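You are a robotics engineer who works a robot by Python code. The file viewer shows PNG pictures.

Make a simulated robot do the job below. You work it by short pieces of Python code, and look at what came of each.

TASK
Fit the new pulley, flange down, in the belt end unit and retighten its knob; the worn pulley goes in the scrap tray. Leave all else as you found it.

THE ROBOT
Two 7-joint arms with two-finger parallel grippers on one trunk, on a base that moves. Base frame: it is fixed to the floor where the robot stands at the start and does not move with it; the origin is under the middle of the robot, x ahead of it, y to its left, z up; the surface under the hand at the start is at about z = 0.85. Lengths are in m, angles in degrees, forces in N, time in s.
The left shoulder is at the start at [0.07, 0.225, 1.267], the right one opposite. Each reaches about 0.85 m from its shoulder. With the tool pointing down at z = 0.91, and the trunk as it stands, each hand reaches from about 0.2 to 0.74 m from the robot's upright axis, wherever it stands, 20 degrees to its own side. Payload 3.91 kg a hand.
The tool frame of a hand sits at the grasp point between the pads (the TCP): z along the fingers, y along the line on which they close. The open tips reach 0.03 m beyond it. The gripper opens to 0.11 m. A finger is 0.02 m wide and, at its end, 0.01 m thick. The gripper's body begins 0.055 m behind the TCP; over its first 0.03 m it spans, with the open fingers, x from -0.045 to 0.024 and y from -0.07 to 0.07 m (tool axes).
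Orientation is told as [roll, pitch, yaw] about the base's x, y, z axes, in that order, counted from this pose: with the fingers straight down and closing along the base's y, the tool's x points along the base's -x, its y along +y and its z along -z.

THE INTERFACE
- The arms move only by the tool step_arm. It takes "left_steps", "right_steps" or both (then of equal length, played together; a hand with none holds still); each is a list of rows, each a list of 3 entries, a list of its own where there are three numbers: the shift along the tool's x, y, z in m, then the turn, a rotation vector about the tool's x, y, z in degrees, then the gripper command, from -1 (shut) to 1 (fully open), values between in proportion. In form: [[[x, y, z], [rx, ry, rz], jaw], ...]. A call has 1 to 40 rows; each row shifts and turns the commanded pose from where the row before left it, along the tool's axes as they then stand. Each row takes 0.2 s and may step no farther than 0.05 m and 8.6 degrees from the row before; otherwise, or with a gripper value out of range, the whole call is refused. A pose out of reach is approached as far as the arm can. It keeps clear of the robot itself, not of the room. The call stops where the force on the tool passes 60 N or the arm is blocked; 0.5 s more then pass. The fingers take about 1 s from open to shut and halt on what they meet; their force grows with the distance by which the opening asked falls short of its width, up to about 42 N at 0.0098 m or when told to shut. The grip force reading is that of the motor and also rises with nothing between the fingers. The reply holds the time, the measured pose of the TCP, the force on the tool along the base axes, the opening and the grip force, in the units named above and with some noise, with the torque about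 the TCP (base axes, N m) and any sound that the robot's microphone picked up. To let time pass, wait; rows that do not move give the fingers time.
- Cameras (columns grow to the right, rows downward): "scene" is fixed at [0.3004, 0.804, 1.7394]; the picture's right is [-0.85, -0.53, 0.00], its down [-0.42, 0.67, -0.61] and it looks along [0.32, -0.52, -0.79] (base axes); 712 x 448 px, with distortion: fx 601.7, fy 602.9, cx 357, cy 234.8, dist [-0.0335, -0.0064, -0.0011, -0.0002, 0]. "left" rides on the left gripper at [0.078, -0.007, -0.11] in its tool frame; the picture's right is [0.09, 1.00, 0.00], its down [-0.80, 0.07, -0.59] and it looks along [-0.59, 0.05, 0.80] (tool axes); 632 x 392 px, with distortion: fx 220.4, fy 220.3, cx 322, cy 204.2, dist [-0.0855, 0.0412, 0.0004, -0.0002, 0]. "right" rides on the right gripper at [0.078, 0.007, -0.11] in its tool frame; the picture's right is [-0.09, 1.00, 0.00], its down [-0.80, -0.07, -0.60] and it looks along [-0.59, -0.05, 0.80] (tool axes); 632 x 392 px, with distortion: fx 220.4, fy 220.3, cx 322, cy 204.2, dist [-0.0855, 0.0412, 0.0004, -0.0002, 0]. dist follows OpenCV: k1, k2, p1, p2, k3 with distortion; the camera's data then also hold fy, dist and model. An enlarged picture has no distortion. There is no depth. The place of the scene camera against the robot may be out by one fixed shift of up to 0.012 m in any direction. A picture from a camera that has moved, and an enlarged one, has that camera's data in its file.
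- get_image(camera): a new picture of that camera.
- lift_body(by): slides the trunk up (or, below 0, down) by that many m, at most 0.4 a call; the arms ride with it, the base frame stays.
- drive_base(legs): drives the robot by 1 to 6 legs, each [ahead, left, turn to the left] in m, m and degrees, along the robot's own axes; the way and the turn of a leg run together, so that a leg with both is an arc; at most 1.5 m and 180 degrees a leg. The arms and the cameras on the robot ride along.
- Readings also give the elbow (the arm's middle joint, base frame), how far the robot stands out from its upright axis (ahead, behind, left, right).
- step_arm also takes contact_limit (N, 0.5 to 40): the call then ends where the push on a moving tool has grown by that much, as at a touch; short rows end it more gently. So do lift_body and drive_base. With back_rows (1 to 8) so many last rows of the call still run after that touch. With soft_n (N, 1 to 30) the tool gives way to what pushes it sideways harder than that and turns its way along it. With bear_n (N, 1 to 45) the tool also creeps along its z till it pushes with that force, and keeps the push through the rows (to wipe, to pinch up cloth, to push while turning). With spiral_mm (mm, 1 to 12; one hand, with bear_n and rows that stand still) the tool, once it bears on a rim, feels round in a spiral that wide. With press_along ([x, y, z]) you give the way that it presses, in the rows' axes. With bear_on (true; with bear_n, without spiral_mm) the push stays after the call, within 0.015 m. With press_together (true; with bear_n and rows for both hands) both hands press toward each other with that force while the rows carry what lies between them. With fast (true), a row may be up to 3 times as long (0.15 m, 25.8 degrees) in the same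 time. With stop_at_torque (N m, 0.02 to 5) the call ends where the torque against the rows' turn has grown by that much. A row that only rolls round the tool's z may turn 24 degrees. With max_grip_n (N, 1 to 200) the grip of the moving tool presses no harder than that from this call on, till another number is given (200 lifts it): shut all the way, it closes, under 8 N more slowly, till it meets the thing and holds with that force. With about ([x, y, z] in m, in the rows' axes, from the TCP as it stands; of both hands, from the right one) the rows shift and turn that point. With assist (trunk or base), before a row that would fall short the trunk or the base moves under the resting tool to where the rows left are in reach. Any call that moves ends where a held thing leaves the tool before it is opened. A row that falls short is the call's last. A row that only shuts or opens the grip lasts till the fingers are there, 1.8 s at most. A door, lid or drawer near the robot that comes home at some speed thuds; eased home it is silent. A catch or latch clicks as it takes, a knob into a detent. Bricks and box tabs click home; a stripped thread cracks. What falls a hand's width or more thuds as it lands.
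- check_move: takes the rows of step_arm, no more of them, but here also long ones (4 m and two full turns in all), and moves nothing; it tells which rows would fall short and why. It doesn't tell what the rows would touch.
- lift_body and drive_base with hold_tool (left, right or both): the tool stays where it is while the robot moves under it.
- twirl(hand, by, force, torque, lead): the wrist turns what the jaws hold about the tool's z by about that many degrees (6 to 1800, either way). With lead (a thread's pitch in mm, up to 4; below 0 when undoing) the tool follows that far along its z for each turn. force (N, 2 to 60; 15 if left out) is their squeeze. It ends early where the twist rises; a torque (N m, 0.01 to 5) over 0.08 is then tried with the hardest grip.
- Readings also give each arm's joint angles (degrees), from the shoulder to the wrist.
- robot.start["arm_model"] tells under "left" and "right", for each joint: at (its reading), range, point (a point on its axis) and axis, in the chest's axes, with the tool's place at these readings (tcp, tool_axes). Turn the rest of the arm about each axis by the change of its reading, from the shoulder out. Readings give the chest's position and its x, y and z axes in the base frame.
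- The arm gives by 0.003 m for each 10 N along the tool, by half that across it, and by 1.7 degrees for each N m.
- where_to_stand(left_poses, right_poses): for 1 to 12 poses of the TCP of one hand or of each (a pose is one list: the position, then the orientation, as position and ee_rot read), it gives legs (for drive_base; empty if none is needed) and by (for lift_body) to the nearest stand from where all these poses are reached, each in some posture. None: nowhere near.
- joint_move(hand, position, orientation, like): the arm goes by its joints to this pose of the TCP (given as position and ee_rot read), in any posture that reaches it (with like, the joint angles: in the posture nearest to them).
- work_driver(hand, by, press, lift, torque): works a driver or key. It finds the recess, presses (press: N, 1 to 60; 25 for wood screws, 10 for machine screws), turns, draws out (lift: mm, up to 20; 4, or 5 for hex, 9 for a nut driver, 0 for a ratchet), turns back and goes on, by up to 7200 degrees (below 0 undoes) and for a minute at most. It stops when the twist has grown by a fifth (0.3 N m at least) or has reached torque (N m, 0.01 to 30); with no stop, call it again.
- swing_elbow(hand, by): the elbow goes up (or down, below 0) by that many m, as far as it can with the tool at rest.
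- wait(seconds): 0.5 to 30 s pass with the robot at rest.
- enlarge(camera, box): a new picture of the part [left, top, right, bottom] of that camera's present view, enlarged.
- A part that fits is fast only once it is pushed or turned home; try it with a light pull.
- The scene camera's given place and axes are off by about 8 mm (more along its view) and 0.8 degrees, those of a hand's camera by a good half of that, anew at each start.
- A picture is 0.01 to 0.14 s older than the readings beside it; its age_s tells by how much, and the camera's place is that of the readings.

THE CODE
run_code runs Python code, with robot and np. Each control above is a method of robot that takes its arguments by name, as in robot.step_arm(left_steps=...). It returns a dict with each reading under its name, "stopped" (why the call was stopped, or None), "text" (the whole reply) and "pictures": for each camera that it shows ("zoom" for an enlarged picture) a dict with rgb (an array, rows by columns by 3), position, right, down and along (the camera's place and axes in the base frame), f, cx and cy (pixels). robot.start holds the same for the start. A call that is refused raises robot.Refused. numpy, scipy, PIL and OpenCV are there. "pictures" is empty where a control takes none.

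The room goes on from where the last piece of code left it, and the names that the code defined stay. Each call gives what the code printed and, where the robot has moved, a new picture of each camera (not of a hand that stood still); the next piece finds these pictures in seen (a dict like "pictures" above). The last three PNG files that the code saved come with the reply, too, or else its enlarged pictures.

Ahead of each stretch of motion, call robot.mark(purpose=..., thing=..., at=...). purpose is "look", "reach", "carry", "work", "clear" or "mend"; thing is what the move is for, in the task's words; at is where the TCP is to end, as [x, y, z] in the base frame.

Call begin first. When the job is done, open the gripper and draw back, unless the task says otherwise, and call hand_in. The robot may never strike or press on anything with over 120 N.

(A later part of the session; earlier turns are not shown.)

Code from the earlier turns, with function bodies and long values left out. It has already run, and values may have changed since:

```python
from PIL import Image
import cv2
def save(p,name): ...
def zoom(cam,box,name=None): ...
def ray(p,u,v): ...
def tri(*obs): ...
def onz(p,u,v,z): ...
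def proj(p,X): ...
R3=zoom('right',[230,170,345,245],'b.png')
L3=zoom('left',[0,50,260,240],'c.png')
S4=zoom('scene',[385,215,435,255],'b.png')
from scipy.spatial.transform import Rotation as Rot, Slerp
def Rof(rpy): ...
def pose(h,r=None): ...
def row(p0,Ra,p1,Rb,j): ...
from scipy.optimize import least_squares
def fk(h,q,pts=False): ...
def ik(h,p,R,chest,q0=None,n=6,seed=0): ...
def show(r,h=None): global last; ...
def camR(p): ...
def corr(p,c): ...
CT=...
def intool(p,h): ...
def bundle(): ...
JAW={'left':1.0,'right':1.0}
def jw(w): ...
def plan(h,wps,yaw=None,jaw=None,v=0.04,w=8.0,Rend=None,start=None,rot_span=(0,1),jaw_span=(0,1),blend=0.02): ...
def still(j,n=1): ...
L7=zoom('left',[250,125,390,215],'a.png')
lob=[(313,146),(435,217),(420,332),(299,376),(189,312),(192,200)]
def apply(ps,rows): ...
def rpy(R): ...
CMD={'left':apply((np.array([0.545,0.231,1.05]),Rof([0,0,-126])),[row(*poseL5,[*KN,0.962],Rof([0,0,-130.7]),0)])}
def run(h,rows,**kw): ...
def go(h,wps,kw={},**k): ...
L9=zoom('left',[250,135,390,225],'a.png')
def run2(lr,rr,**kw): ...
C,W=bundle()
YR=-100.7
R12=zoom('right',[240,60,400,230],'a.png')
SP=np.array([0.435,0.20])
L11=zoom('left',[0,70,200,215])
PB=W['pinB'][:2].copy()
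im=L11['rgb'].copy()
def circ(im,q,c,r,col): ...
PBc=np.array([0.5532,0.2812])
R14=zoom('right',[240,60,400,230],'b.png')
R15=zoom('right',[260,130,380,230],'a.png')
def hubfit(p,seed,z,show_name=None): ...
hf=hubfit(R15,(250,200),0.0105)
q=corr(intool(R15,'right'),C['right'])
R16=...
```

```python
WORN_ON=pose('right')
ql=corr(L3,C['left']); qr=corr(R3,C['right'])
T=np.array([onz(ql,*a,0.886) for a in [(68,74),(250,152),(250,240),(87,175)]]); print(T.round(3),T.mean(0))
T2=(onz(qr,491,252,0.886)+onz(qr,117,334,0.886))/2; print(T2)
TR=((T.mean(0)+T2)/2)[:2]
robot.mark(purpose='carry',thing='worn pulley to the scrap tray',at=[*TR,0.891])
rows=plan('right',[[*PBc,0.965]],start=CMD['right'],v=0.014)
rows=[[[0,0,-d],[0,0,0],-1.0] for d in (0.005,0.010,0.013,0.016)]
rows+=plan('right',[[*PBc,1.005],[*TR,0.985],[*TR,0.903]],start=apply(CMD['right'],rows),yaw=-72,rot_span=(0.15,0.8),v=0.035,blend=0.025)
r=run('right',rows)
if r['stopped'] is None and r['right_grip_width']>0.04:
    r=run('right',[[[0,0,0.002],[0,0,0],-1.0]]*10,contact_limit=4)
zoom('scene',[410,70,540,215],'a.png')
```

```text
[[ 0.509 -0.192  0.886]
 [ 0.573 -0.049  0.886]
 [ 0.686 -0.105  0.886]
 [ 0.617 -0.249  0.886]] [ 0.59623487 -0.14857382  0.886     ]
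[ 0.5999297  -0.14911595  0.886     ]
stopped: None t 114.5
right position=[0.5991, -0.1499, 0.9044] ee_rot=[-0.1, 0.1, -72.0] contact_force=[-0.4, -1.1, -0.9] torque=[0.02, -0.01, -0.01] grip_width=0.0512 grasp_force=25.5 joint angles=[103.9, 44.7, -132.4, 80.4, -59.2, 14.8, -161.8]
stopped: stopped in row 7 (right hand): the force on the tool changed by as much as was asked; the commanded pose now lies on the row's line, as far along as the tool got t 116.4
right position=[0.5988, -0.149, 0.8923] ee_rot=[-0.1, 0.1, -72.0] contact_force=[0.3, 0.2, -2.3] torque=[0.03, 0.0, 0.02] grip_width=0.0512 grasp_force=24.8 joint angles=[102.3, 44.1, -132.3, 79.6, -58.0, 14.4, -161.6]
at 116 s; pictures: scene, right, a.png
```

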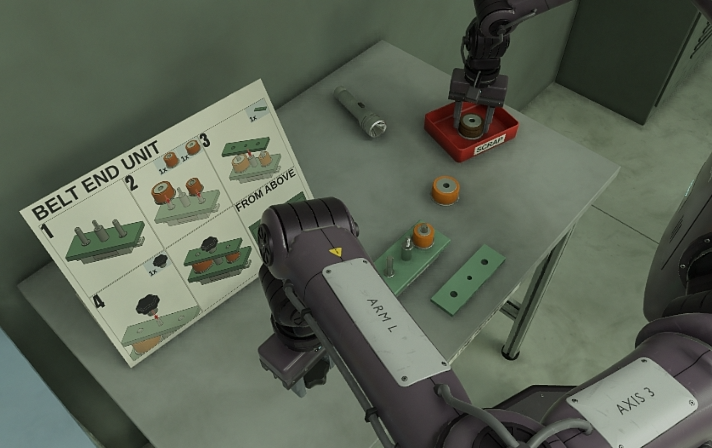

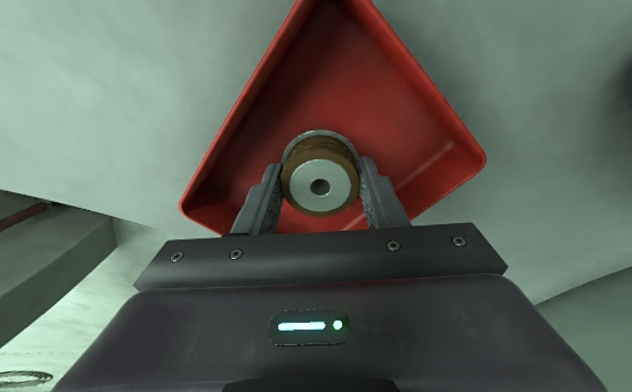

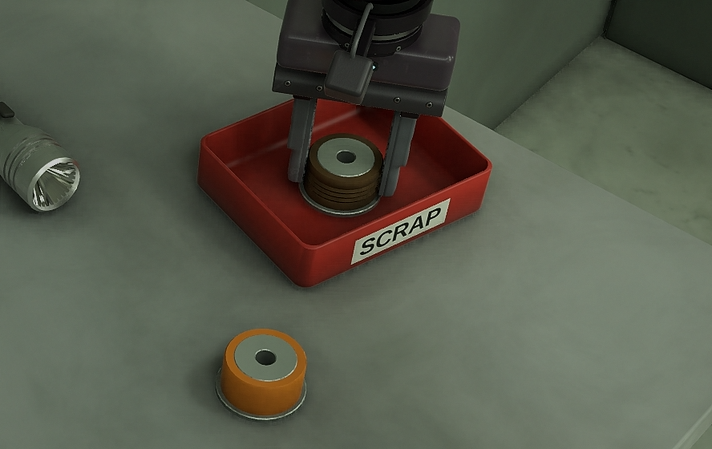

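```python
CMD['right']=(np.array([*TR,0.8915]),Rof([0,0,-72]))
robot.mark(purpose='clear',thing='worn pulley',at=[*TR,0.8915])
r=run('right',still(jw(0.068),1))
NP=np.array([0.5625,0.0418])
robot.mark(purpose='reach',thing='new pulley',at=[*NP,0.888])
r=go('right',[[*TR,0.95],[*NP,0.95],[*NP,0.888]],yaw=YR,rot_span=(0.2,0.8),jaw=jw(0.076),jaw_span=(0.2,0.6),v=0.03,blend=0.022)
R17=zoom('right',[260,130,380,230],'a.png')
for z in (0.0095,0.0105,0.0115): print(z,hubfit(R17,(260,200),z))
```

```text
stopped: None t 117.6
right position=[0.5987, -0.1485, 0.8926] ee_rot=[-0.1, 0.1, -72.0] contact_force=[-0.2, -0.1, 0.6] torque=[0.01, 0.0, -0.02] grip_width=0.068 grasp_force=0.2 joint angles=[102.3, 44.0, -132.3, 79.5, -58.1, 14.4, -161.6]
stopped: None t 120.6
right position=[0.5618, 0.0453, 0.8887] ee_rot=[0.0, -0.1, -100.7] contact_force=[-0.1, 0.0, -0.7] torque=[0.01, 0.0, -0.02] grip_width=0.0743 grasp_force=0.0 joint angles=[95.7, 28.5, -119.1, 89.9, -63.5, 4.9, -107.9]
0.0095 (array([-0.0014 ,  0.00112,  0.01951]), np.float64(7e-05))
0.0105 (array([-0.00204,  0.00107,  0.01968]), np.float64(7e-05))
0.0115 (array([-0.00268,  0.00103,  0.01984]), np.float64(7e-05))
at 121 s; pictures: scene, right, a.png
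```

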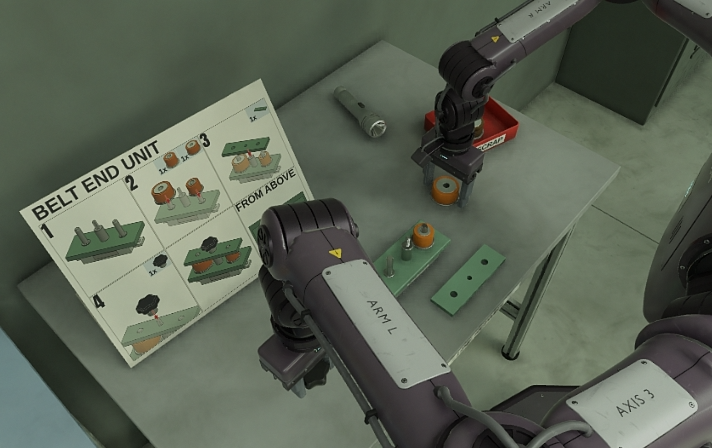

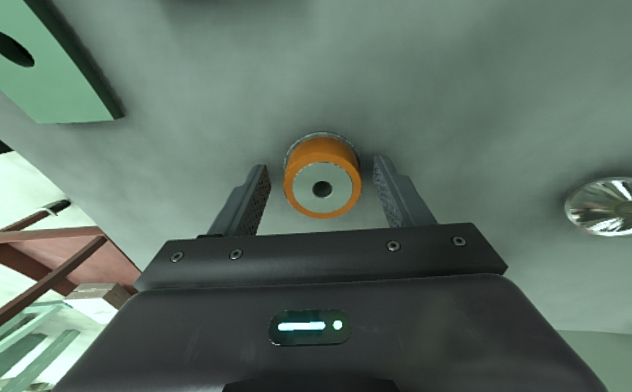

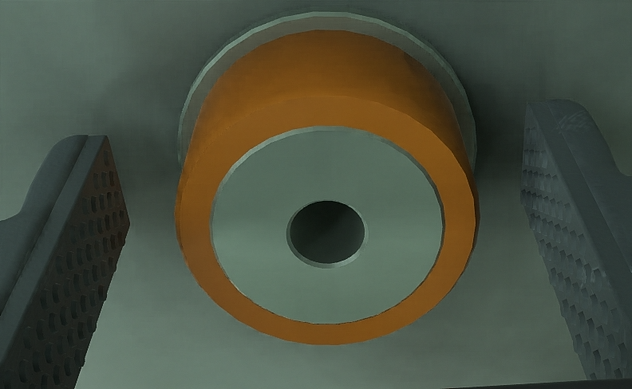

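```python
R17=zoom('right',[260,130,380,230],'a.png')
for z in (0.0105,0.012): print(z,hubfit(R17,(260,200),z))
def tcp_from(p,h):
    R=camR(p)@CT[h][1].T; return (p['position']-R@CT[h][0]),R
def rest(h,n=4):
    L=[tcp_from(robot.get_image(camera=h)['pictures'][h],h) for _ in range(n)]
    p=np.mean([a for a,b in L],0); R=Rot.from_matrix([b for a,b in L]).mean().as_matrix()
    print(h,'rest',p.round(4),rpy(R),'sd',np.std([a for a,b in L],0).round(4)); return p,R
rest('right'); print(tcp_from(R16,'right')[0],tcp_from(R12,'right')[0],tcp_from(R14,'right')[0])
```

```text
0.0105 (array([-0.00204,  0.00108,  0.01968]), np.float64(7e-05))
0.012 (array([-0.003  ,  0.00101,  0.01992]), np.float64(7e-05))
right rest [0.561  0.0443 0.8894] [-8.0000e-02 -6.0000e-02 -1.0082e+02] sd [0. 0. 0.]
[0.55264385 0.28047001 0.92539866] [0.5459229  0.23520393 0.94865996] [0.43689126 0.20034779 0.88094283]
at 121 s; pictures: a.png
```

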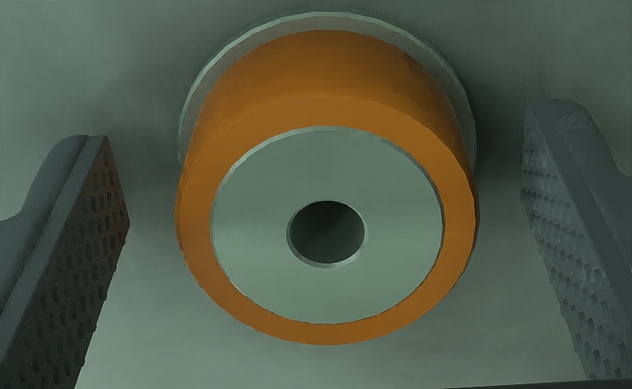

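```python
r=run('right',[[[-0.0018,0.001,0.0004],[0,0,0],jw(0.064)]]+still(-1.0,2),max_grip_n=30)
R18=zoom('right',[260,130,380,230],'b.png'); print(hubfit(R18,(260,200),0.0105))
NEW_PICK=pose('right'); print('cmd',CMD['right'][0])
if r['right_grip_width']>0.045:
    robot.mark(purpose='carry',thing='new pulley onto its pin',at=[*PBc,0.925])
    c=CMD['right'][0]
    r=go('right',[[c[0],c[1],0.998],[*PBc,0.998],[*PBc,0.974]],v=0.028,blend=0.03)
    R19=zoom('right',[260,130,380,230],'a.png'); print(hubfit(R19,(260,200),0.0105))
    L12=zoom('left',[0,120,180,235],'c.png')
```

```text
stopped: None t 122.4
right position=[0.5633, 0.0446, 0.8887] ee_rot=[0.1, 0.0, -100.7] contact_force=[1.1, 0.1, 1.0] torque=[0.07, -0.09, -0.01] grip_width=0.0513 grasp_force=24.2 joint angles=[95.7, 28.7, -119.2, 89.7, -63.4, 4.9, -108.3]
(array([ 3.000e-05, -2.800e-04,  1.972e-02]), np.float64(7e-05))
cmd [0.56314841 0.03984563 0.8876    ]
stopped: None t 126.4
right position=[0.555, 0.282, 0.9752] ee_rot=[0.1, 0.1, -100.7] contact_force=[0.2, 0.1, -1.2] torque=[0.02, 0.02, -0.02] grip_width=0.0513 grasp_force=24.5 joint angles=[103.9, -9.3, -115.1, 69.4, -68.5, 22.0, -89.4]
(array([ 1.000e-05, -2.800e-04,  1.973e-02]), np.float64(8e-05))
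at 126 s; pictures: scene, right, b.png, a.png, c.png
```

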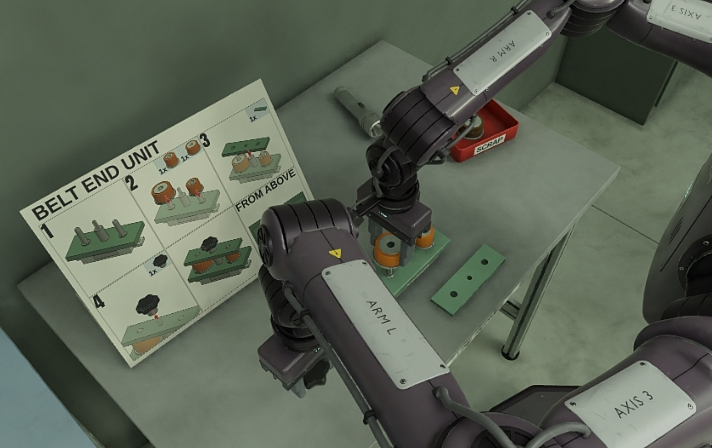

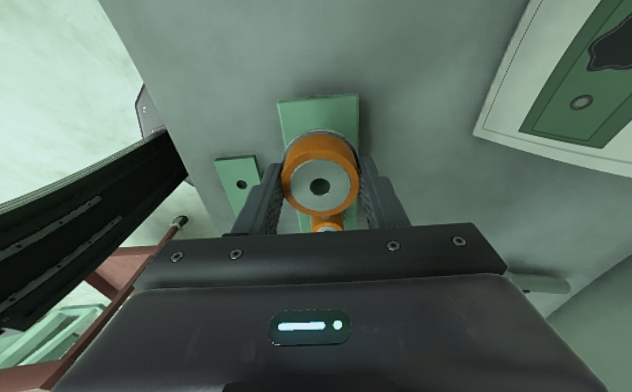

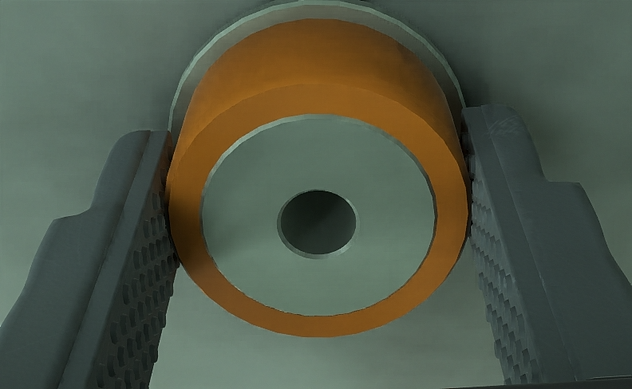

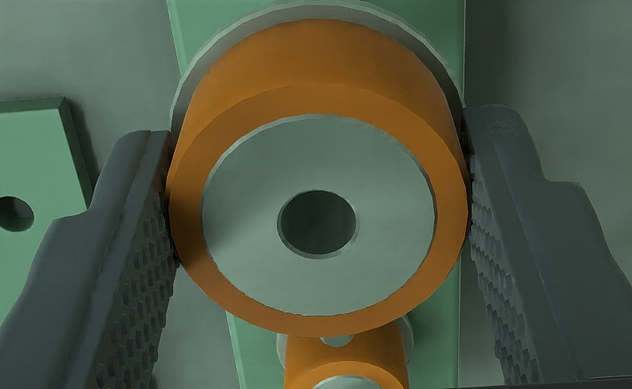

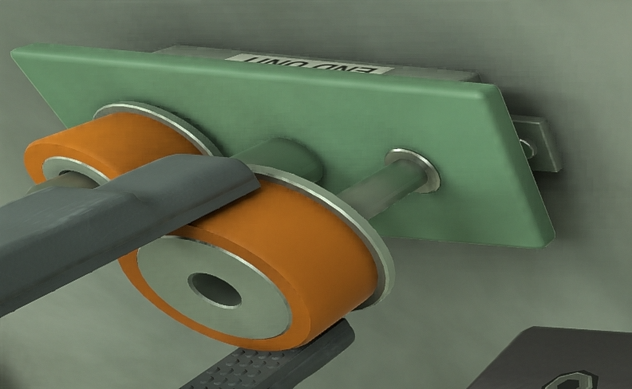

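```python
rows=[[[0,-0.0008,0.004],[0,0,0],-1.0]]+[[[0,0,0.003],[0,0,0],-1.0]]*4+[[[0,0,0.005],[0,0,0],-1.0]]*6+[[[0,0,0.002],[0,0,0],-1.0]]*5
r=run('right',rows,contact_limit=6); print(r['text'].split('chest axes')[-1])
R20=zoom('right',[260,130,380,230],'a.png'); print(hubfit(R20,(250,200),0.0105))
L13=zoom('left',[0,70,200,215],'b.png')
```

```text
stopped: stopped in row 16 (right hand): the force on the tool changed by as much as was asked; the commanded pose now lies on the row's line, as far along as the tool got t 130.1
right position=[0.5536, 0.282, 0.9242] ee_rot=[0.1, 0.0, -100.7] contact_force=[0.1, -0.9, -0.3] torque=[0.01, 0.03, 0.03] grip_width=0.0513 grasp_force=24.9 joint angles=[98.3, -10.9, -118.6, 66.2, -64.9, 18.9, -89.8]
: [[1.0, 0.0012, -0.0044], [-0.0012, 1.0, -0.0021], [0.0044, 0.0021, 1.0]]
stopped in row 16 (right hand): the force on the tool changed by as much as was asked; the commanded pose now lies on the row's line, as far along as the tool got
(array([ 1.000e-05, -2.800e-04,  1.973e-02]), np.float64(8e-05))
at 130 s; pictures: scene, right, a.png, b.png
```

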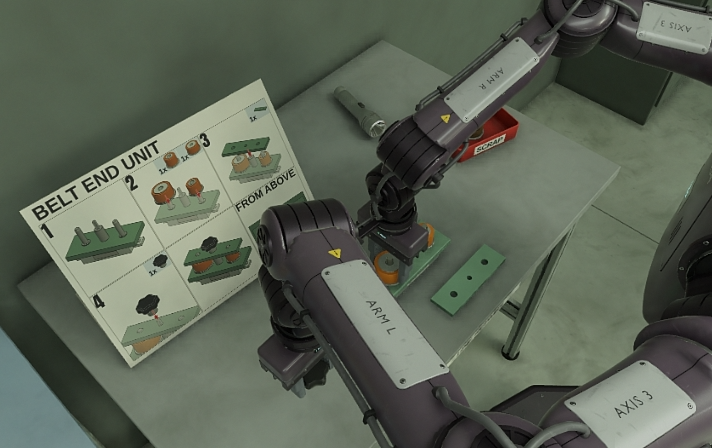

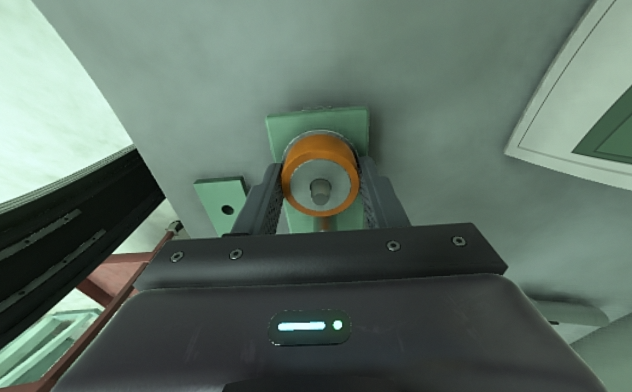

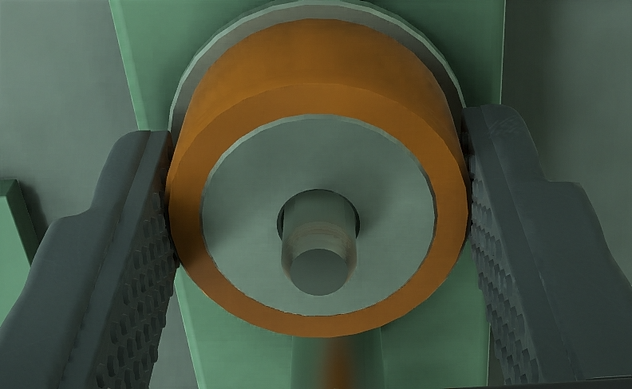

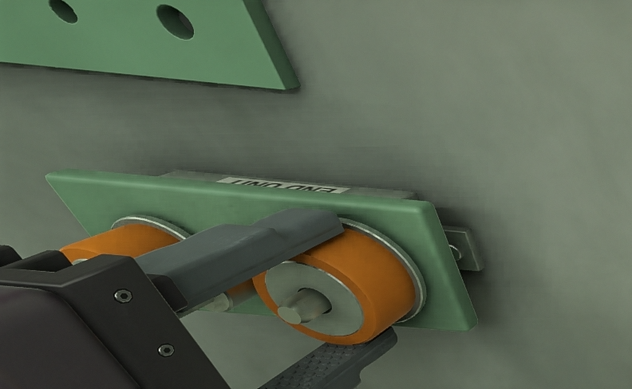

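```python
CMD['right']=(np.array([0.5536,0.282,0.9238]),Rof([0,0,YR]))
robot.mark(purpose='clear',thing='new pulley',at=[0.5536,0.282,0.924])
r=run('right',still(jw(0.07),1))
SPm=np.array([0.4353,0.2011])
robot.mark(purpose='reach',thing='top plate',at=[*SPm,0.88])
r=go('right',[[0.5536,0.282,0.99],[*SPm,0.99],[*SPm,0.881]],v=0.026,blend=0.025)
R21=zoom('right',[240,60,400,230],'a.png')
L14=zoom('left',[0,70,200,215],'b.png')
```

```text
stopped: None t 130.9
right position=[0.5532, 0.2819, 0.9246] ee_rot=[0.1, -0.1, -100.5] contact_force=[0.0, -0.4, 0.2] torque=[-0.01, 0.0, -0.06] grip_width=0.0704 grasp_force=0.0 joint angles=[98.3, -11.0, -118.6, 66.3, -64.9, 19.0, -89.8]
stopped: None t 134.7
right position=[0.4355, 0.2028, 0.8813] ee_rot=[0.1, -0.1, -100.7] contact_force=[-0.6, 0.6, 1.0] torque=[0.0, 0.01, -0.02] grip_width=0.0704 grasp_force=0.0 joint angles=[94.9, 7.0, -117.4, 102.0, -62.8, -0.9, -75.6]
at 135 s; pictures: scene, right, a.png, b.png
```

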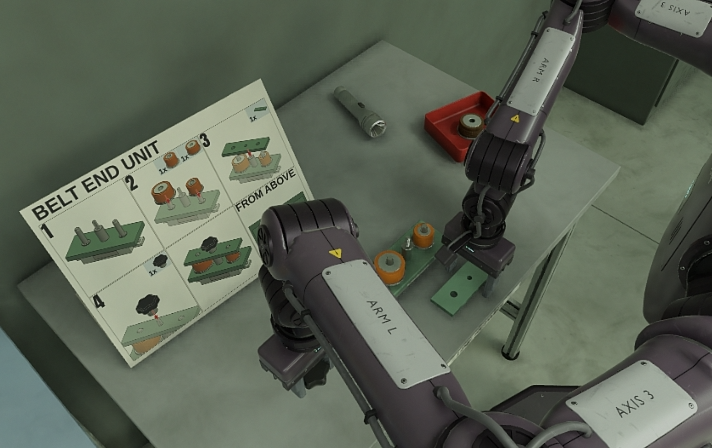

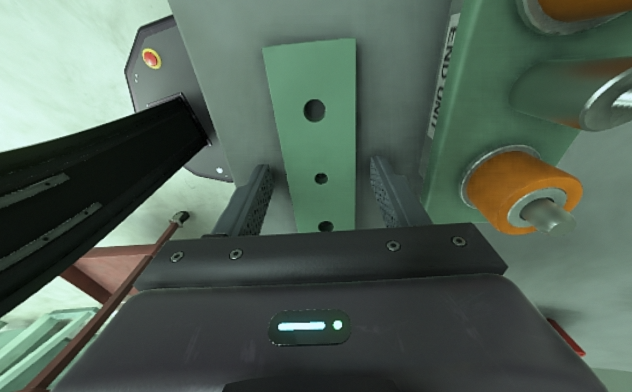

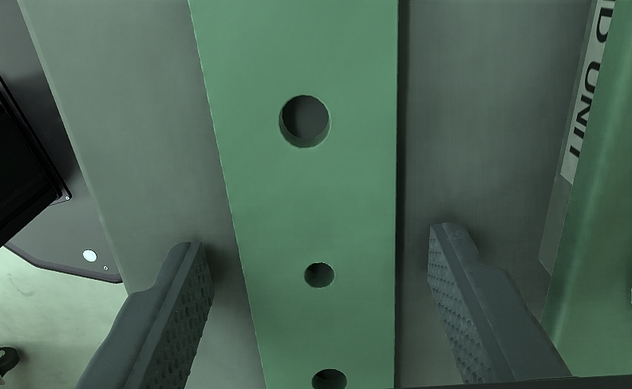

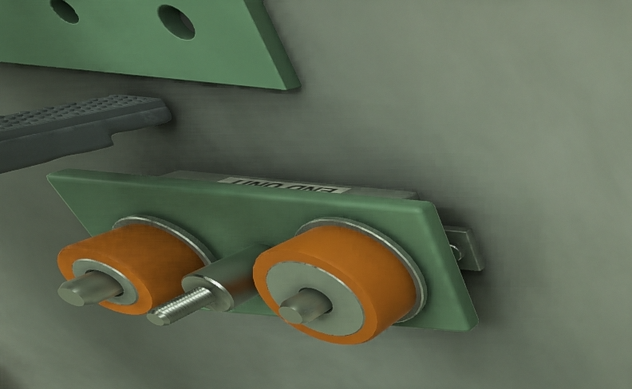

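```python
r=run('right',[[[-0.0014,0.0003,0.0013],[0,0,0],jw(0.06)]]+still(-1.0,2),max_grip_n=40)
R22=zoom('right',[240,60,400,230],'b.png')
PM=np.array([0.5454,0.2364])
if r['right_grip_width']>0.044:
    robot.mark(purpose='carry',thing='top plate back onto the pins',at=[*PM,0.947])
    c=CMD['right'][0]
    r=go('right',[[c[0],c[1],0.995],[*PM,0.995],[*PM,0.974]],v=0.022,blend=0.02)
    R23=zoom('right',[240,60,400,230],'a.png')
    L15=zoom('left',[0,120,180,235],'c.png')
```

```text
stopped: None t 136.0
right position=[0.4354, 0.2003, 0.8818] ee_rot=[0.0, -0.2, -100.7] contact_force=[-0.2, -0.8, 2.0] torque=[0.15, -0.09, -0.07] grip_width=0.0477 grasp_force=42.2 joint angles=[94.9, 7.3, -117.6, 102.2, -62.8, -0.9, -75.8]
stopped: None t 139.0
right position=[0.5448, 0.2353, 0.9743] ee_rot=[0.1, 0.0, -100.6] contact_force=[0.2, -0.2, -1.5] torque=[-0.01, -0.01, -0.01] grip_width=0.0477 grasp_force=42.0 joint angles=[104.3, 0.3, -113.6, 80.4, -68.9, 17.5, -88.8]
at 139 s; pictures: scene, right, b.png, a.png, c.png
```

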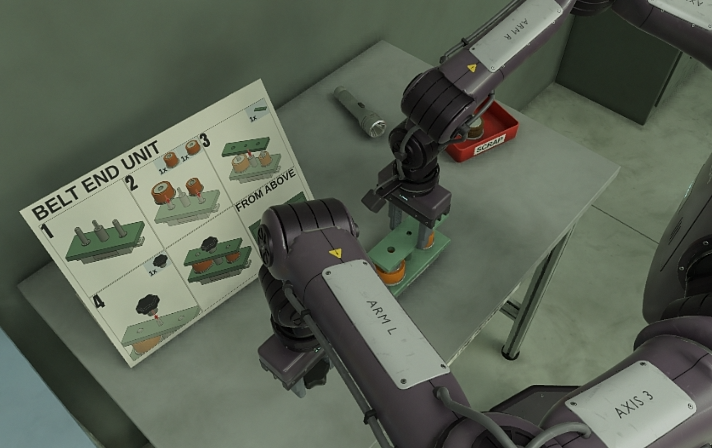

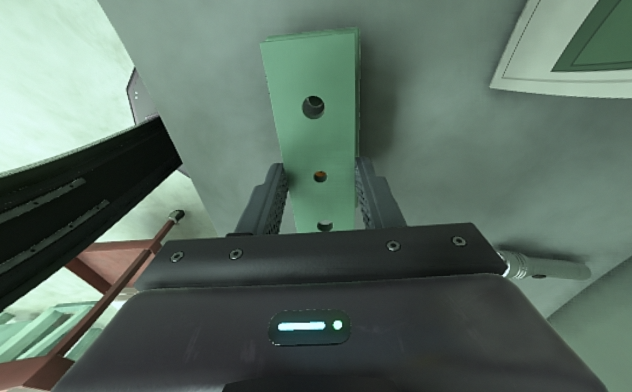

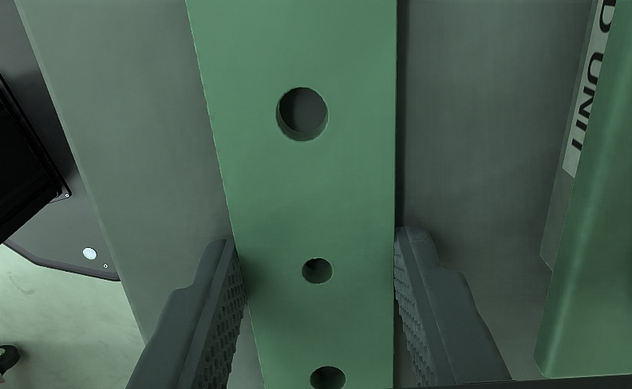

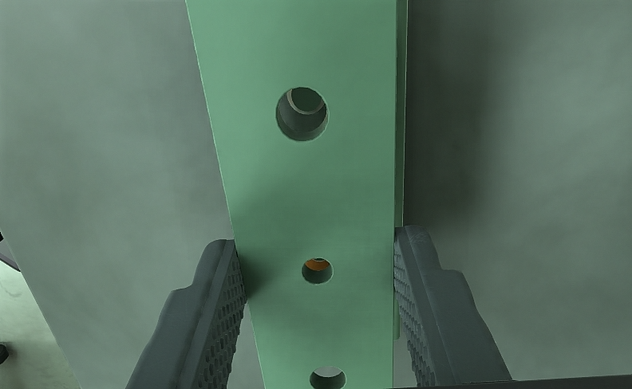

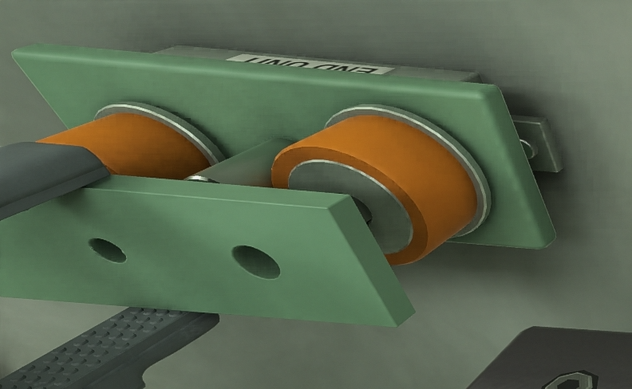

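```python
q=corr(intool(R23,'right'),C['right'])
h0,p0=onz(q,302.5,117,0.0216),onz(q,300,118,0.0201)
h1,p1=onz(q,302,114,0.0224),onz(q,306,97,0.0478)
print(h0,p0,h1,p1)
d=(p1-h1)[:2]; print('offset',d)
if np.linalg.norm(d)<0.002:
    rows=[[[d[0]*0.8,d[1]*0.8,0.003],[0,0,0],-1.0]]+[[[0,0,0.003],[0,0,0],-1.0]]*7+[[[0,0,0.002],[0,0,0],-1.0]]*5
    r=run('right',rows,contact_limit=6)
    R24=zoom('right',[240,60,400,230],'a.png')
    L16=zoom('left',[0,120,180,215],'b.png')
```

```text
[ 4.60454457e-02 -7.08705938e-05  2.16000000e-02] [ 0.04619799 -0.0006466   0.0201    ] [ 0.04659251 -0.00016605  0.0224    ] [0.04564659 0.00018872 0.0478    ]
offset [-0.00094591  0.00035477]
stopped: stopped in row 12 (right hand): the force on the tool changed by as much as was asked; the commanded pose now lies on the row's line, as far along as the tool got t 141.8
right position=[0.5448, 0.2352, 0.9497] ee_rot=[0.1, 0.0, -100.6] contact_force=[0.1, 1.1, 0.0] torque=[-0.02, -0.02, 0.0] grip_width=0.0477 grasp_force=41.5 joint angles=[101.6, -0.4, -115.2, 79.1, -67.1, 15.7, -89.2]
at 142 s; pictures: scene, right, a.png, b.png
```

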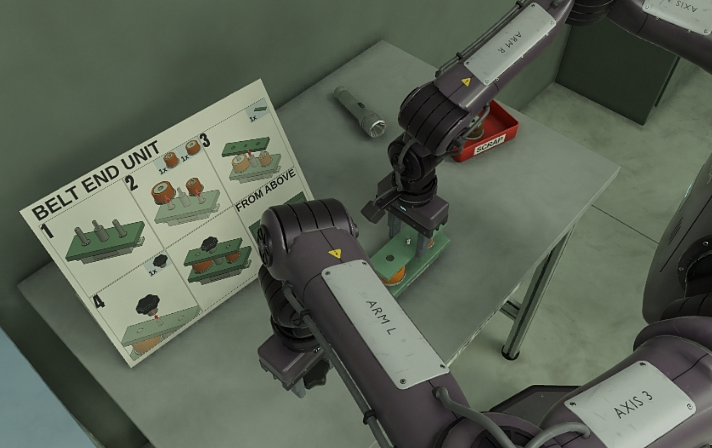

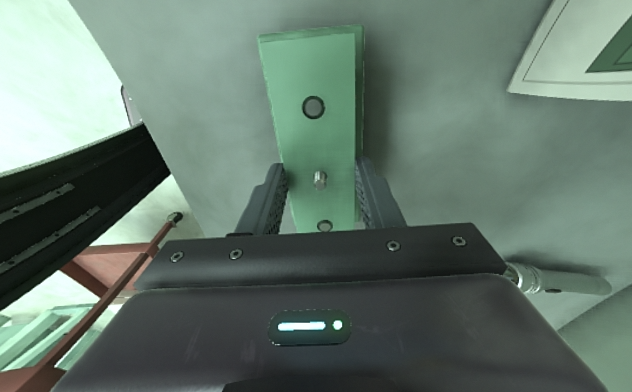

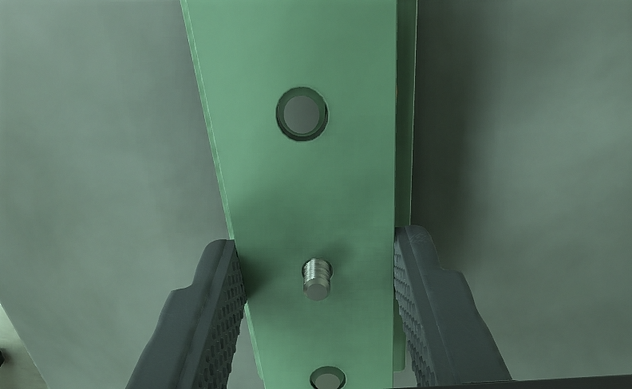

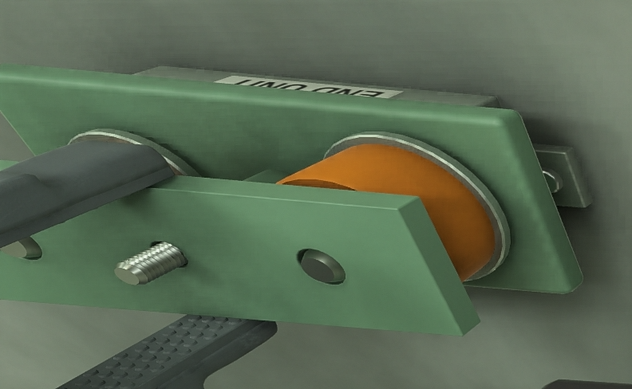

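```python
robot.mark(purpose='clear',thing='top plate',at=[0.45,-0.04,1.06])
r=run('right',still(jw(0.07),1))
KP=np.array([0.5458,0.2361])
rr=plan('right',[[*PM,1.03],[0.45,-0.04,1.06]],start=CMD['right'],yaw=YR,jaw=1.0,jaw_span=(0.2,0.8),v=0.035,blend=0.03)
lr=still(-1.0,5)+plan('left',[[*KP,1.025],[*KP,0.984]],start=CMD['left'],Rend=Rof([-0.25,0.3,-10.5]),v=0.03,blend=0.02)
n=max(len(lr),len(rr))+1; lr+=still(-1.0,n-len(lr)); rr+=still(1.0,n-len(rr))
ck=robot.check_move(left_steps=lr,right_steps=rr)['text']; print(ck)
if 'every row' in ck:
    robot.mark(purpose='carry',thing='knob back onto its stud',at=[*KP,0.97])
    r=run2(lr,rr)
    L17=zoom('left',[250,125,390,215],'a.png')
```

```text
stopped: None t 142.8
right position=[0.5474, 0.2365, 0.9498] ee_rot=[0.1, -0.1, -100.6] contact_force=[-0.4, -0.4, 0.7] torque=[0.0, 0.02, 0.0] grip_width=0.0698 grasp_force=0.0 joint angles=[101.6, -0.6, -115.2, 78.7, -67.2, 15.9, -89.3]
every row is in reach
stopped: None t 147.8
left position=[0.5491, 0.2373, 0.983] ee_rot=[-0.4, 0.3, -10.4] contact_force=[-0.4, 0.1, -0.1] torque=[-0.02, 0.01, 0.03] grip_width=0.0437 grasp_force=40.8 joint angles=[106.3, 16.1, -113.9, 91.7, -69.9, 15.3, 154.7]
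right position=[0.4524, -0.0399, 1.0597] ee_rot=[-0.3, 0.1, -100.5] contact_force=[0.5, 0.6, 0.8] torque=[0.02, 0.02, -0.01] grip_width=0.1101 grasp_force=0.0 joint angles=[131.7, 54.7, -125.0, 126.0, -76.9, 18.8, -103.1]
at 148 s; pictures: scene, right, left, a.png
```

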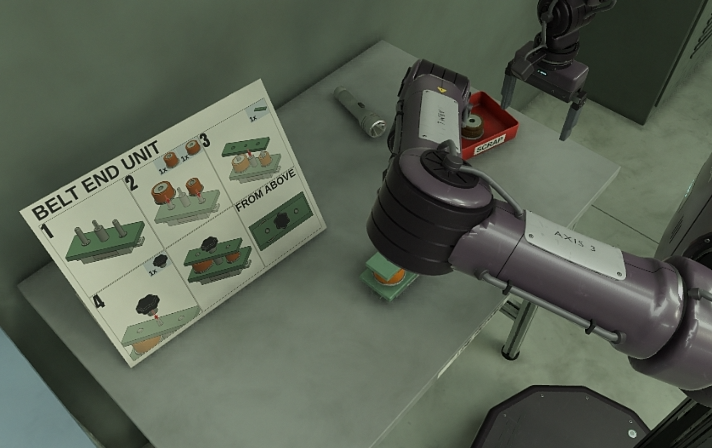

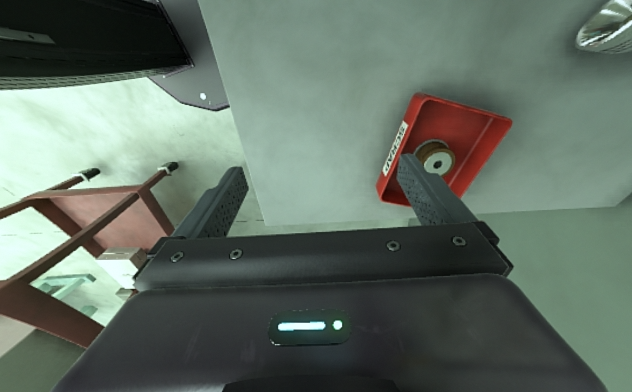

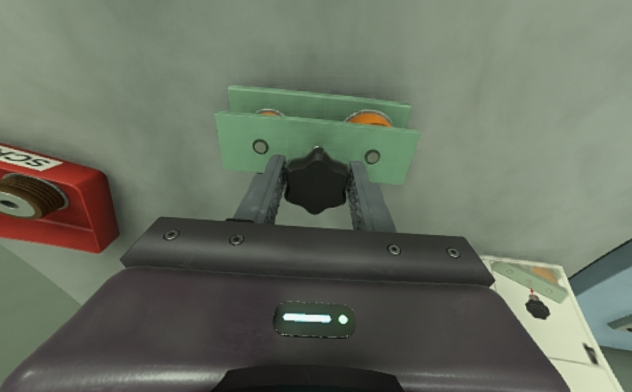

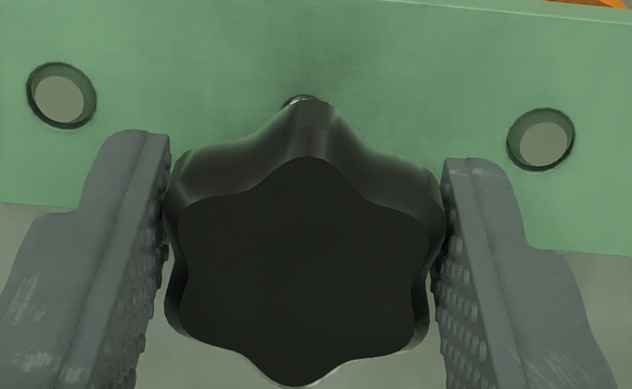

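```python
from scipy.optimize import brentq
def pinmid(p,a,b):
    q=corr(intool(p,'left'),C['left'])
    z=brentq(lambda z:np.linalg.norm(onz(q,*a,z)-onz(q,*b,z))-0.0926,0,0.2)
    return (onz(q,*a,z)+onz(q,*b,z))/2
m0=pinmid(L9,(54,100),(559,146)); m1=pinmid(L17,(59,99),(543,143)); print(m0,m1)
q=corr(intool(L9,'left'),C['left'])
for z in (0.008,0.009,0.01,0.011):
    K=np.array([onz(q,*a,z) for a in [(308,113),(429,184),(412,301),(293,343),(183,281),(182,166)]]); m=K.mean(0); print(m.round(4),np.linalg.norm(K-m,axis=1).mean().round(5))
q=corr(intool(L7,'left'),C['left'])
K=np.array([onz(q,*a,0.011) for a in lob]); m=K.mean(0); print('L7',m.round(4),np.linalg.norm(K-m,axis=1).mean().round(5))
```

```text
[-0.00087317  0.00088472  0.04518885] [ 0.00283583 -0.00066889  0.05681022]
[-0.0015  0.0002  0.008 ] 0.02073
[-0.0022  0.0002  0.009 ] 0.0209
[-0.0028  0.0002  0.01  ] 0.02108
[-0.0034  0.0002  0.011 ] 0.02125
L7 [-0.0014  0.0012  0.011 ] 0.02094
at 148 s; pictures: none, as the robot has not moved
```

```python
r=run('left',[[[0.0038,-0.0011,0.002],[0,0,0],-1.0],[[0,0,0.002],[0,0,0],-1.0]])
L18=zoom('left',[250,125,390,215],'b.png')
def pins(p):
    im=cv2.GaussianBlur(p['rgb'],(5,5),0).astype(float)
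    m=((im[...,0]/(im[...,1]+1)>0.82)&(im[...,2]<im[...,0]-2)&(im[...,1]>70)).astype(np.uint8)
    m=cv2.morphologyEx(m,cv2.MORPH_OPEN,np.ones((7,7),np.uint8))
    n,lab,st,ce=cv2.connectedComponentsWithStats(m)
    return sorted([tuple(ce[i].round(1)) for i in range(1,n) if 1000<st[i,4]<3000 and 0.7<st[i,2]/st[i,3]<1.4])
print(pins(L17),pins(L9)); pp=pins(L18); print(pp)
m2=pinmid(L18,pp[0],pp[-1]); d=m2[:2]-[-0.0015,0.0004]; print(m2,d)
if np.linalg.norm(d)<0.003:
    r=run('left',[[[d[0],d[1],0.001],[0,0,0],-1.0]]+[[[0,0,0.0015],[0,0,0],-1.0]]*11,contact_limit=5)
    L19=zoom('left',[250,125,390,215],'a.png'); pp=pins(L19); print(pp,pinmid(L19,pp[0],pp[-1]))
```

```text
stopped: None t 148.7
left position=[0.5441, 0.2352, 0.9808] ee_rot=[-0.4, 0.3, -10.4] contact_force=[-0.1, 0.1, 0.0] torque=[0.0, -0.04, -0.02] grip_width=0.0437 grasp_force=40.6 joint angles=[105.9, 16.3, -113.8, 92.7, -69.7, 14.6, 155.4]
[(np.float64(58.8), np.float64(98.5)), (np.float64(543.2), np.float64(143.7))] [(np.float64(53.5), np.float64(99.6)), (np.float64(317.6), np.float64(77.7)), (np.float64(559.2), np.float64(145.5))]
[(np.float64(66.8), np.float64(130.5)), (np.float64(550.9), np.float64(174.9))]
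[-0.00179777  0.00127404  0.0530597 ] [-0.00029777  0.00087404]
stopped: stopped in row 10 (left hand): the force on the tool changed by as much as was asked; the commanded pose now lies on the row's line, as far along as the tool got t 151.1
left position=[0.5451, 0.2366, 0.9664] ee_rot=[-0.3, 0.3, -10.3] contact_force=[2.5, -0.9, -0.7] torque=[0.07, -0.06, 0.03] grip_width=0.0437 grasp_force=40.9 joint angles=[104.4, 16.1, -114.4, 92.0, -68.8, 13.2, 155.1]
[(np.float64(42.3), np.float64(153.6)), (np.float64(560.8), np.float64(200.3))] [-0.00026115  0.00012234  0.03961316]
at 151 s; pictures: scene, left, b.png, a.png
```

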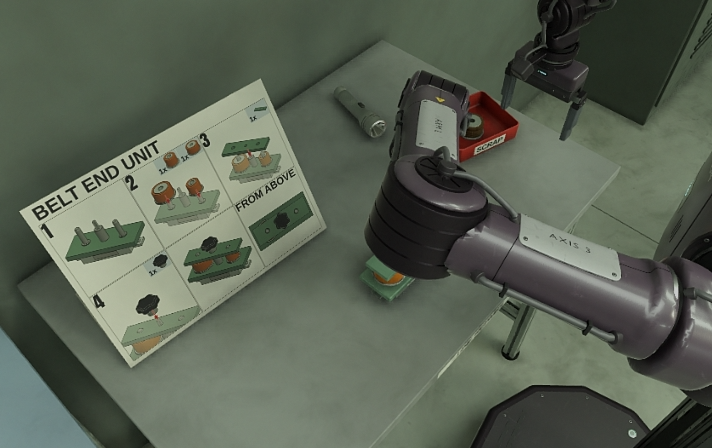

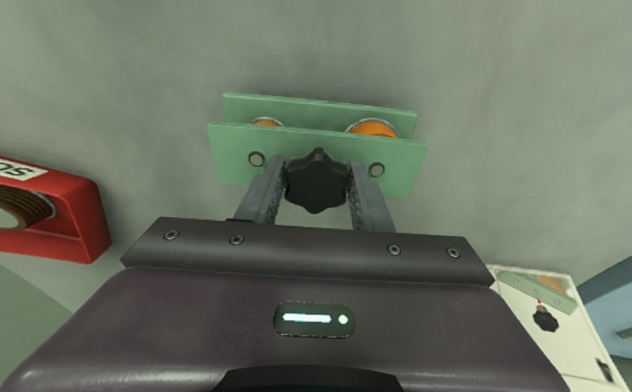

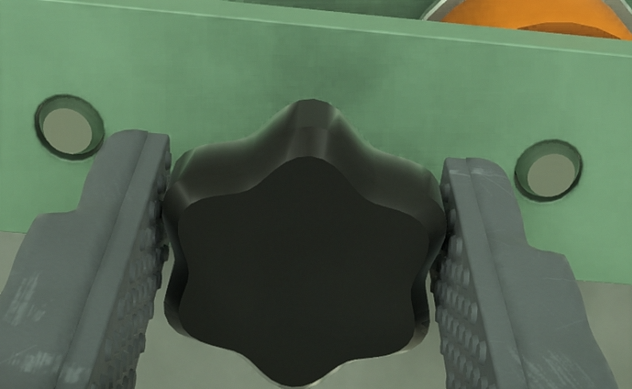

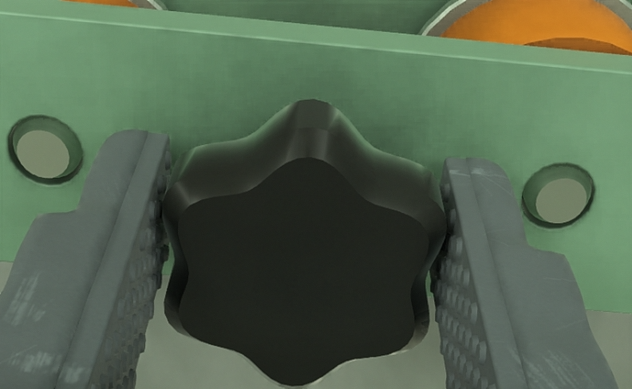

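```python
robot.mark(purpose='work',thing='knob (retighten)',at=[0.5454,0.2364,0.962])
r=robot.twirl(hand='left',by=1800,force=20,torque=1.3,lead=1.25); print(r['text']); last=r
L20=zoom('left',[250,125,390,225],'a.png')
L21=zoom('left',[200,70,440,230],'b.png')
```

```text
time_s: 226.2
left_position: [0.5472, 0.2364, 0.9627]
left_ee_rot: [-0.3, -1.1, -164.4]
left_contact_force: [0.0, -0.5, -0.1]
left_mean force: [-0.08, 0.63, -0.23]
left_torque: [0.01, -0.02, 0.01]
left_grip_width: 0.0669
left_grasp_force: 0.0
left_joint angles: [89.8, 18.4, -95.6, 86.4, -84.7, 1.1, -6.5]
left_elbow: [0.4189, 0.4932, 1.2589]
right_position: [0.4522, -0.0402, 1.0596]
right_ee_rot: [-0.3, 0.1, -100.5]
right_contact_force: [0.2, 0.0, 0.0]
right_mean force: [0.12, 0.34, 0.27]
right_torque: [0.0, 0.02, 0.0]
right_grip_width: 0.1101
right_grasp_force: 0.1
right_joint angles: [131.7, 54.7, -125.0, 126.0, -76.9, 18.8, -103.1]
right_elbow: [0.2799, -0.2728, 1.3773]
trunk travel left (down, up): [-0.757, 0.183]
robot x, y, heading: [0.0581, 0.1883, 0.1]
stands out: [0.589, 0.265, 0.366, 0.536]
chest position: [0.0654, 0.1903, 1.2608]
chest axes: [[1.0, 0.0012, -0.0042], [-0.0012, 1.0, 0.0009], [0.0042, -0.0009, 1.0]]
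fingers rolled: 1508.0
strokes: 11
stopped: the twist at the wrist rose to the torque asked for
at 226 s; pictures: scene, left, a.png, b.png
```

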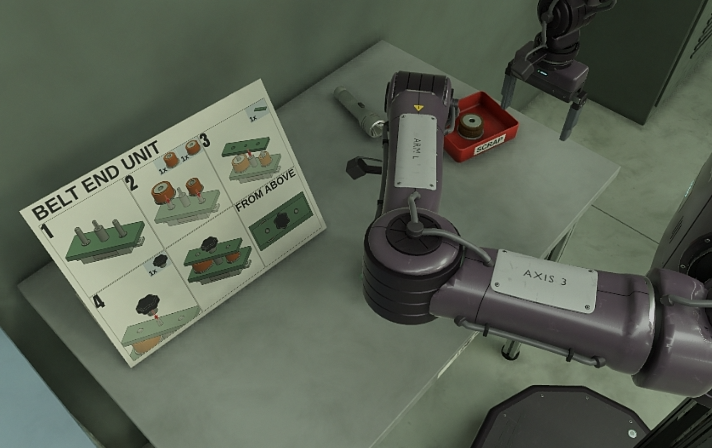

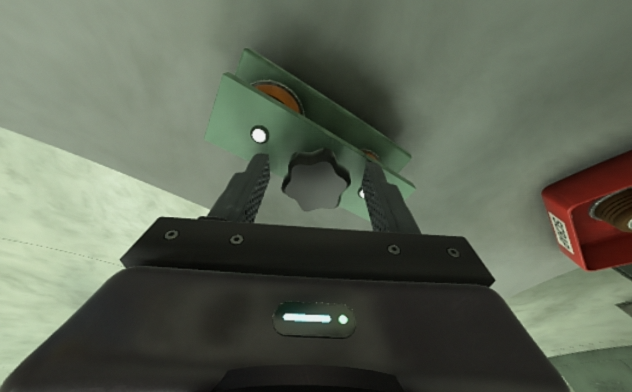

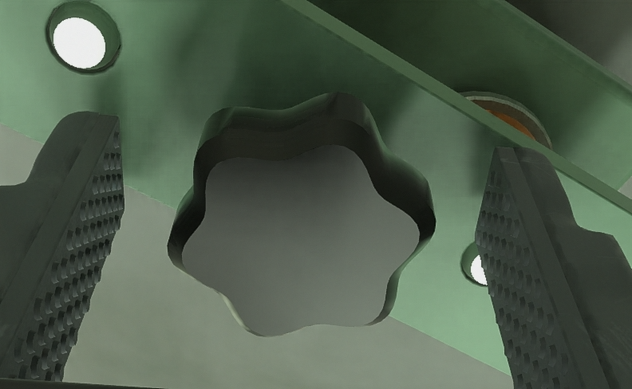

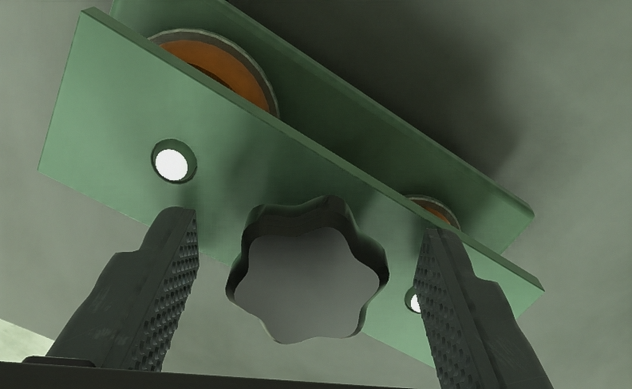

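```python
def knobh(p,lobes,mid):
    q=corr(intool(p,'left'),C['left'])
    f=lambda z: np.array([onz(q,*a,z) for a in lobes])
    for z in (0.006,0.008,0.01,0.012):
        K=f(z); m=K.mean(0); print(z,m.round(4),np.linalg.norm(K-m,axis=1).mean().round(5),'above pins',round(mid[2]-z,4))
lob2=[(342,146),(419,236),(376,323),(262,336),(182,258),(217,163)]
mid=pinmid(L20,(79,43),(490,270)); print(mid)
knobh(L20,lob2,mid)
q=corr(L20,C['left']); K=np.array([onz(q,*a,0.9535) for a in lob2]); m=K.mean(0)
print(m,np.degrees(np.arctan2(K[:,1]-m[1],K[:,0]-m[0])).round(0)%60, (onz(q,79,43,0.927)+onz(q,490,270,0.927))/2)
```

```text
[-0.00043809 -0.00062931  0.03699777]
0.006 [ 0.0005 -0.0004  0.006 ] 0.01984 above pins 0.031
0.008 [-0.0008 -0.0003  0.008 ] 0.02018 above pins 0.029
0.01 [-0.0021 -0.0003  0.01  ] 0.02051 above pins 0.027
0.012 [-0.0033 -0.0003  0.012 ] 0.02085 above pins 0.025
[0.54522376 0.23490599 0.9535    ] [ 1. 58.  0.  0. 57. 59.] [0.54647928 0.23568445 0.927     ]
at 226 s; pictures: none, as the robot has not moved
```

```python
CMD['left']=pose('left'); JAW['left']=jw(0.067)
robot.mark(purpose='clear',thing='knob',at=[0.51,0.57,1.04])
c=CMD['left'][0]
rows=plan('left',[[c[0],c[1],1.035],[0.51,0.57,1.04]],start=CMD['left'],yaw=-164.4,jaw=1.0,jaw_span=(0.1,0.6),v=0.035,blend=0.025)
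r=run('left',rows)
S6=zoom('scene',[385,215,435,255])
Image.fromarray(np.vstack([S4['rgb'],S6['rgb']])).save('a.png')
zoom('scene',[350,200,470,305],'b.png')
zoom('scene',[410,70,540,175],'c.png')
```

```text
stopped: None t 230.0
left position=[0.5109, 0.568, 1.0407] ee_rot=[0.1, -0.2, -164.8] contact_force=[0.0, 0.1, -0.8] torque=[-0.01, 0.01, -0.01] grip_width=0.1097 grasp_force=0.0 joint angles=[128.6, 65.6, -130.2, 103.1, -82.5, 13.6, -41.9]
at 230 s; pictures: scene, left, a.png, b.png, c.png
```

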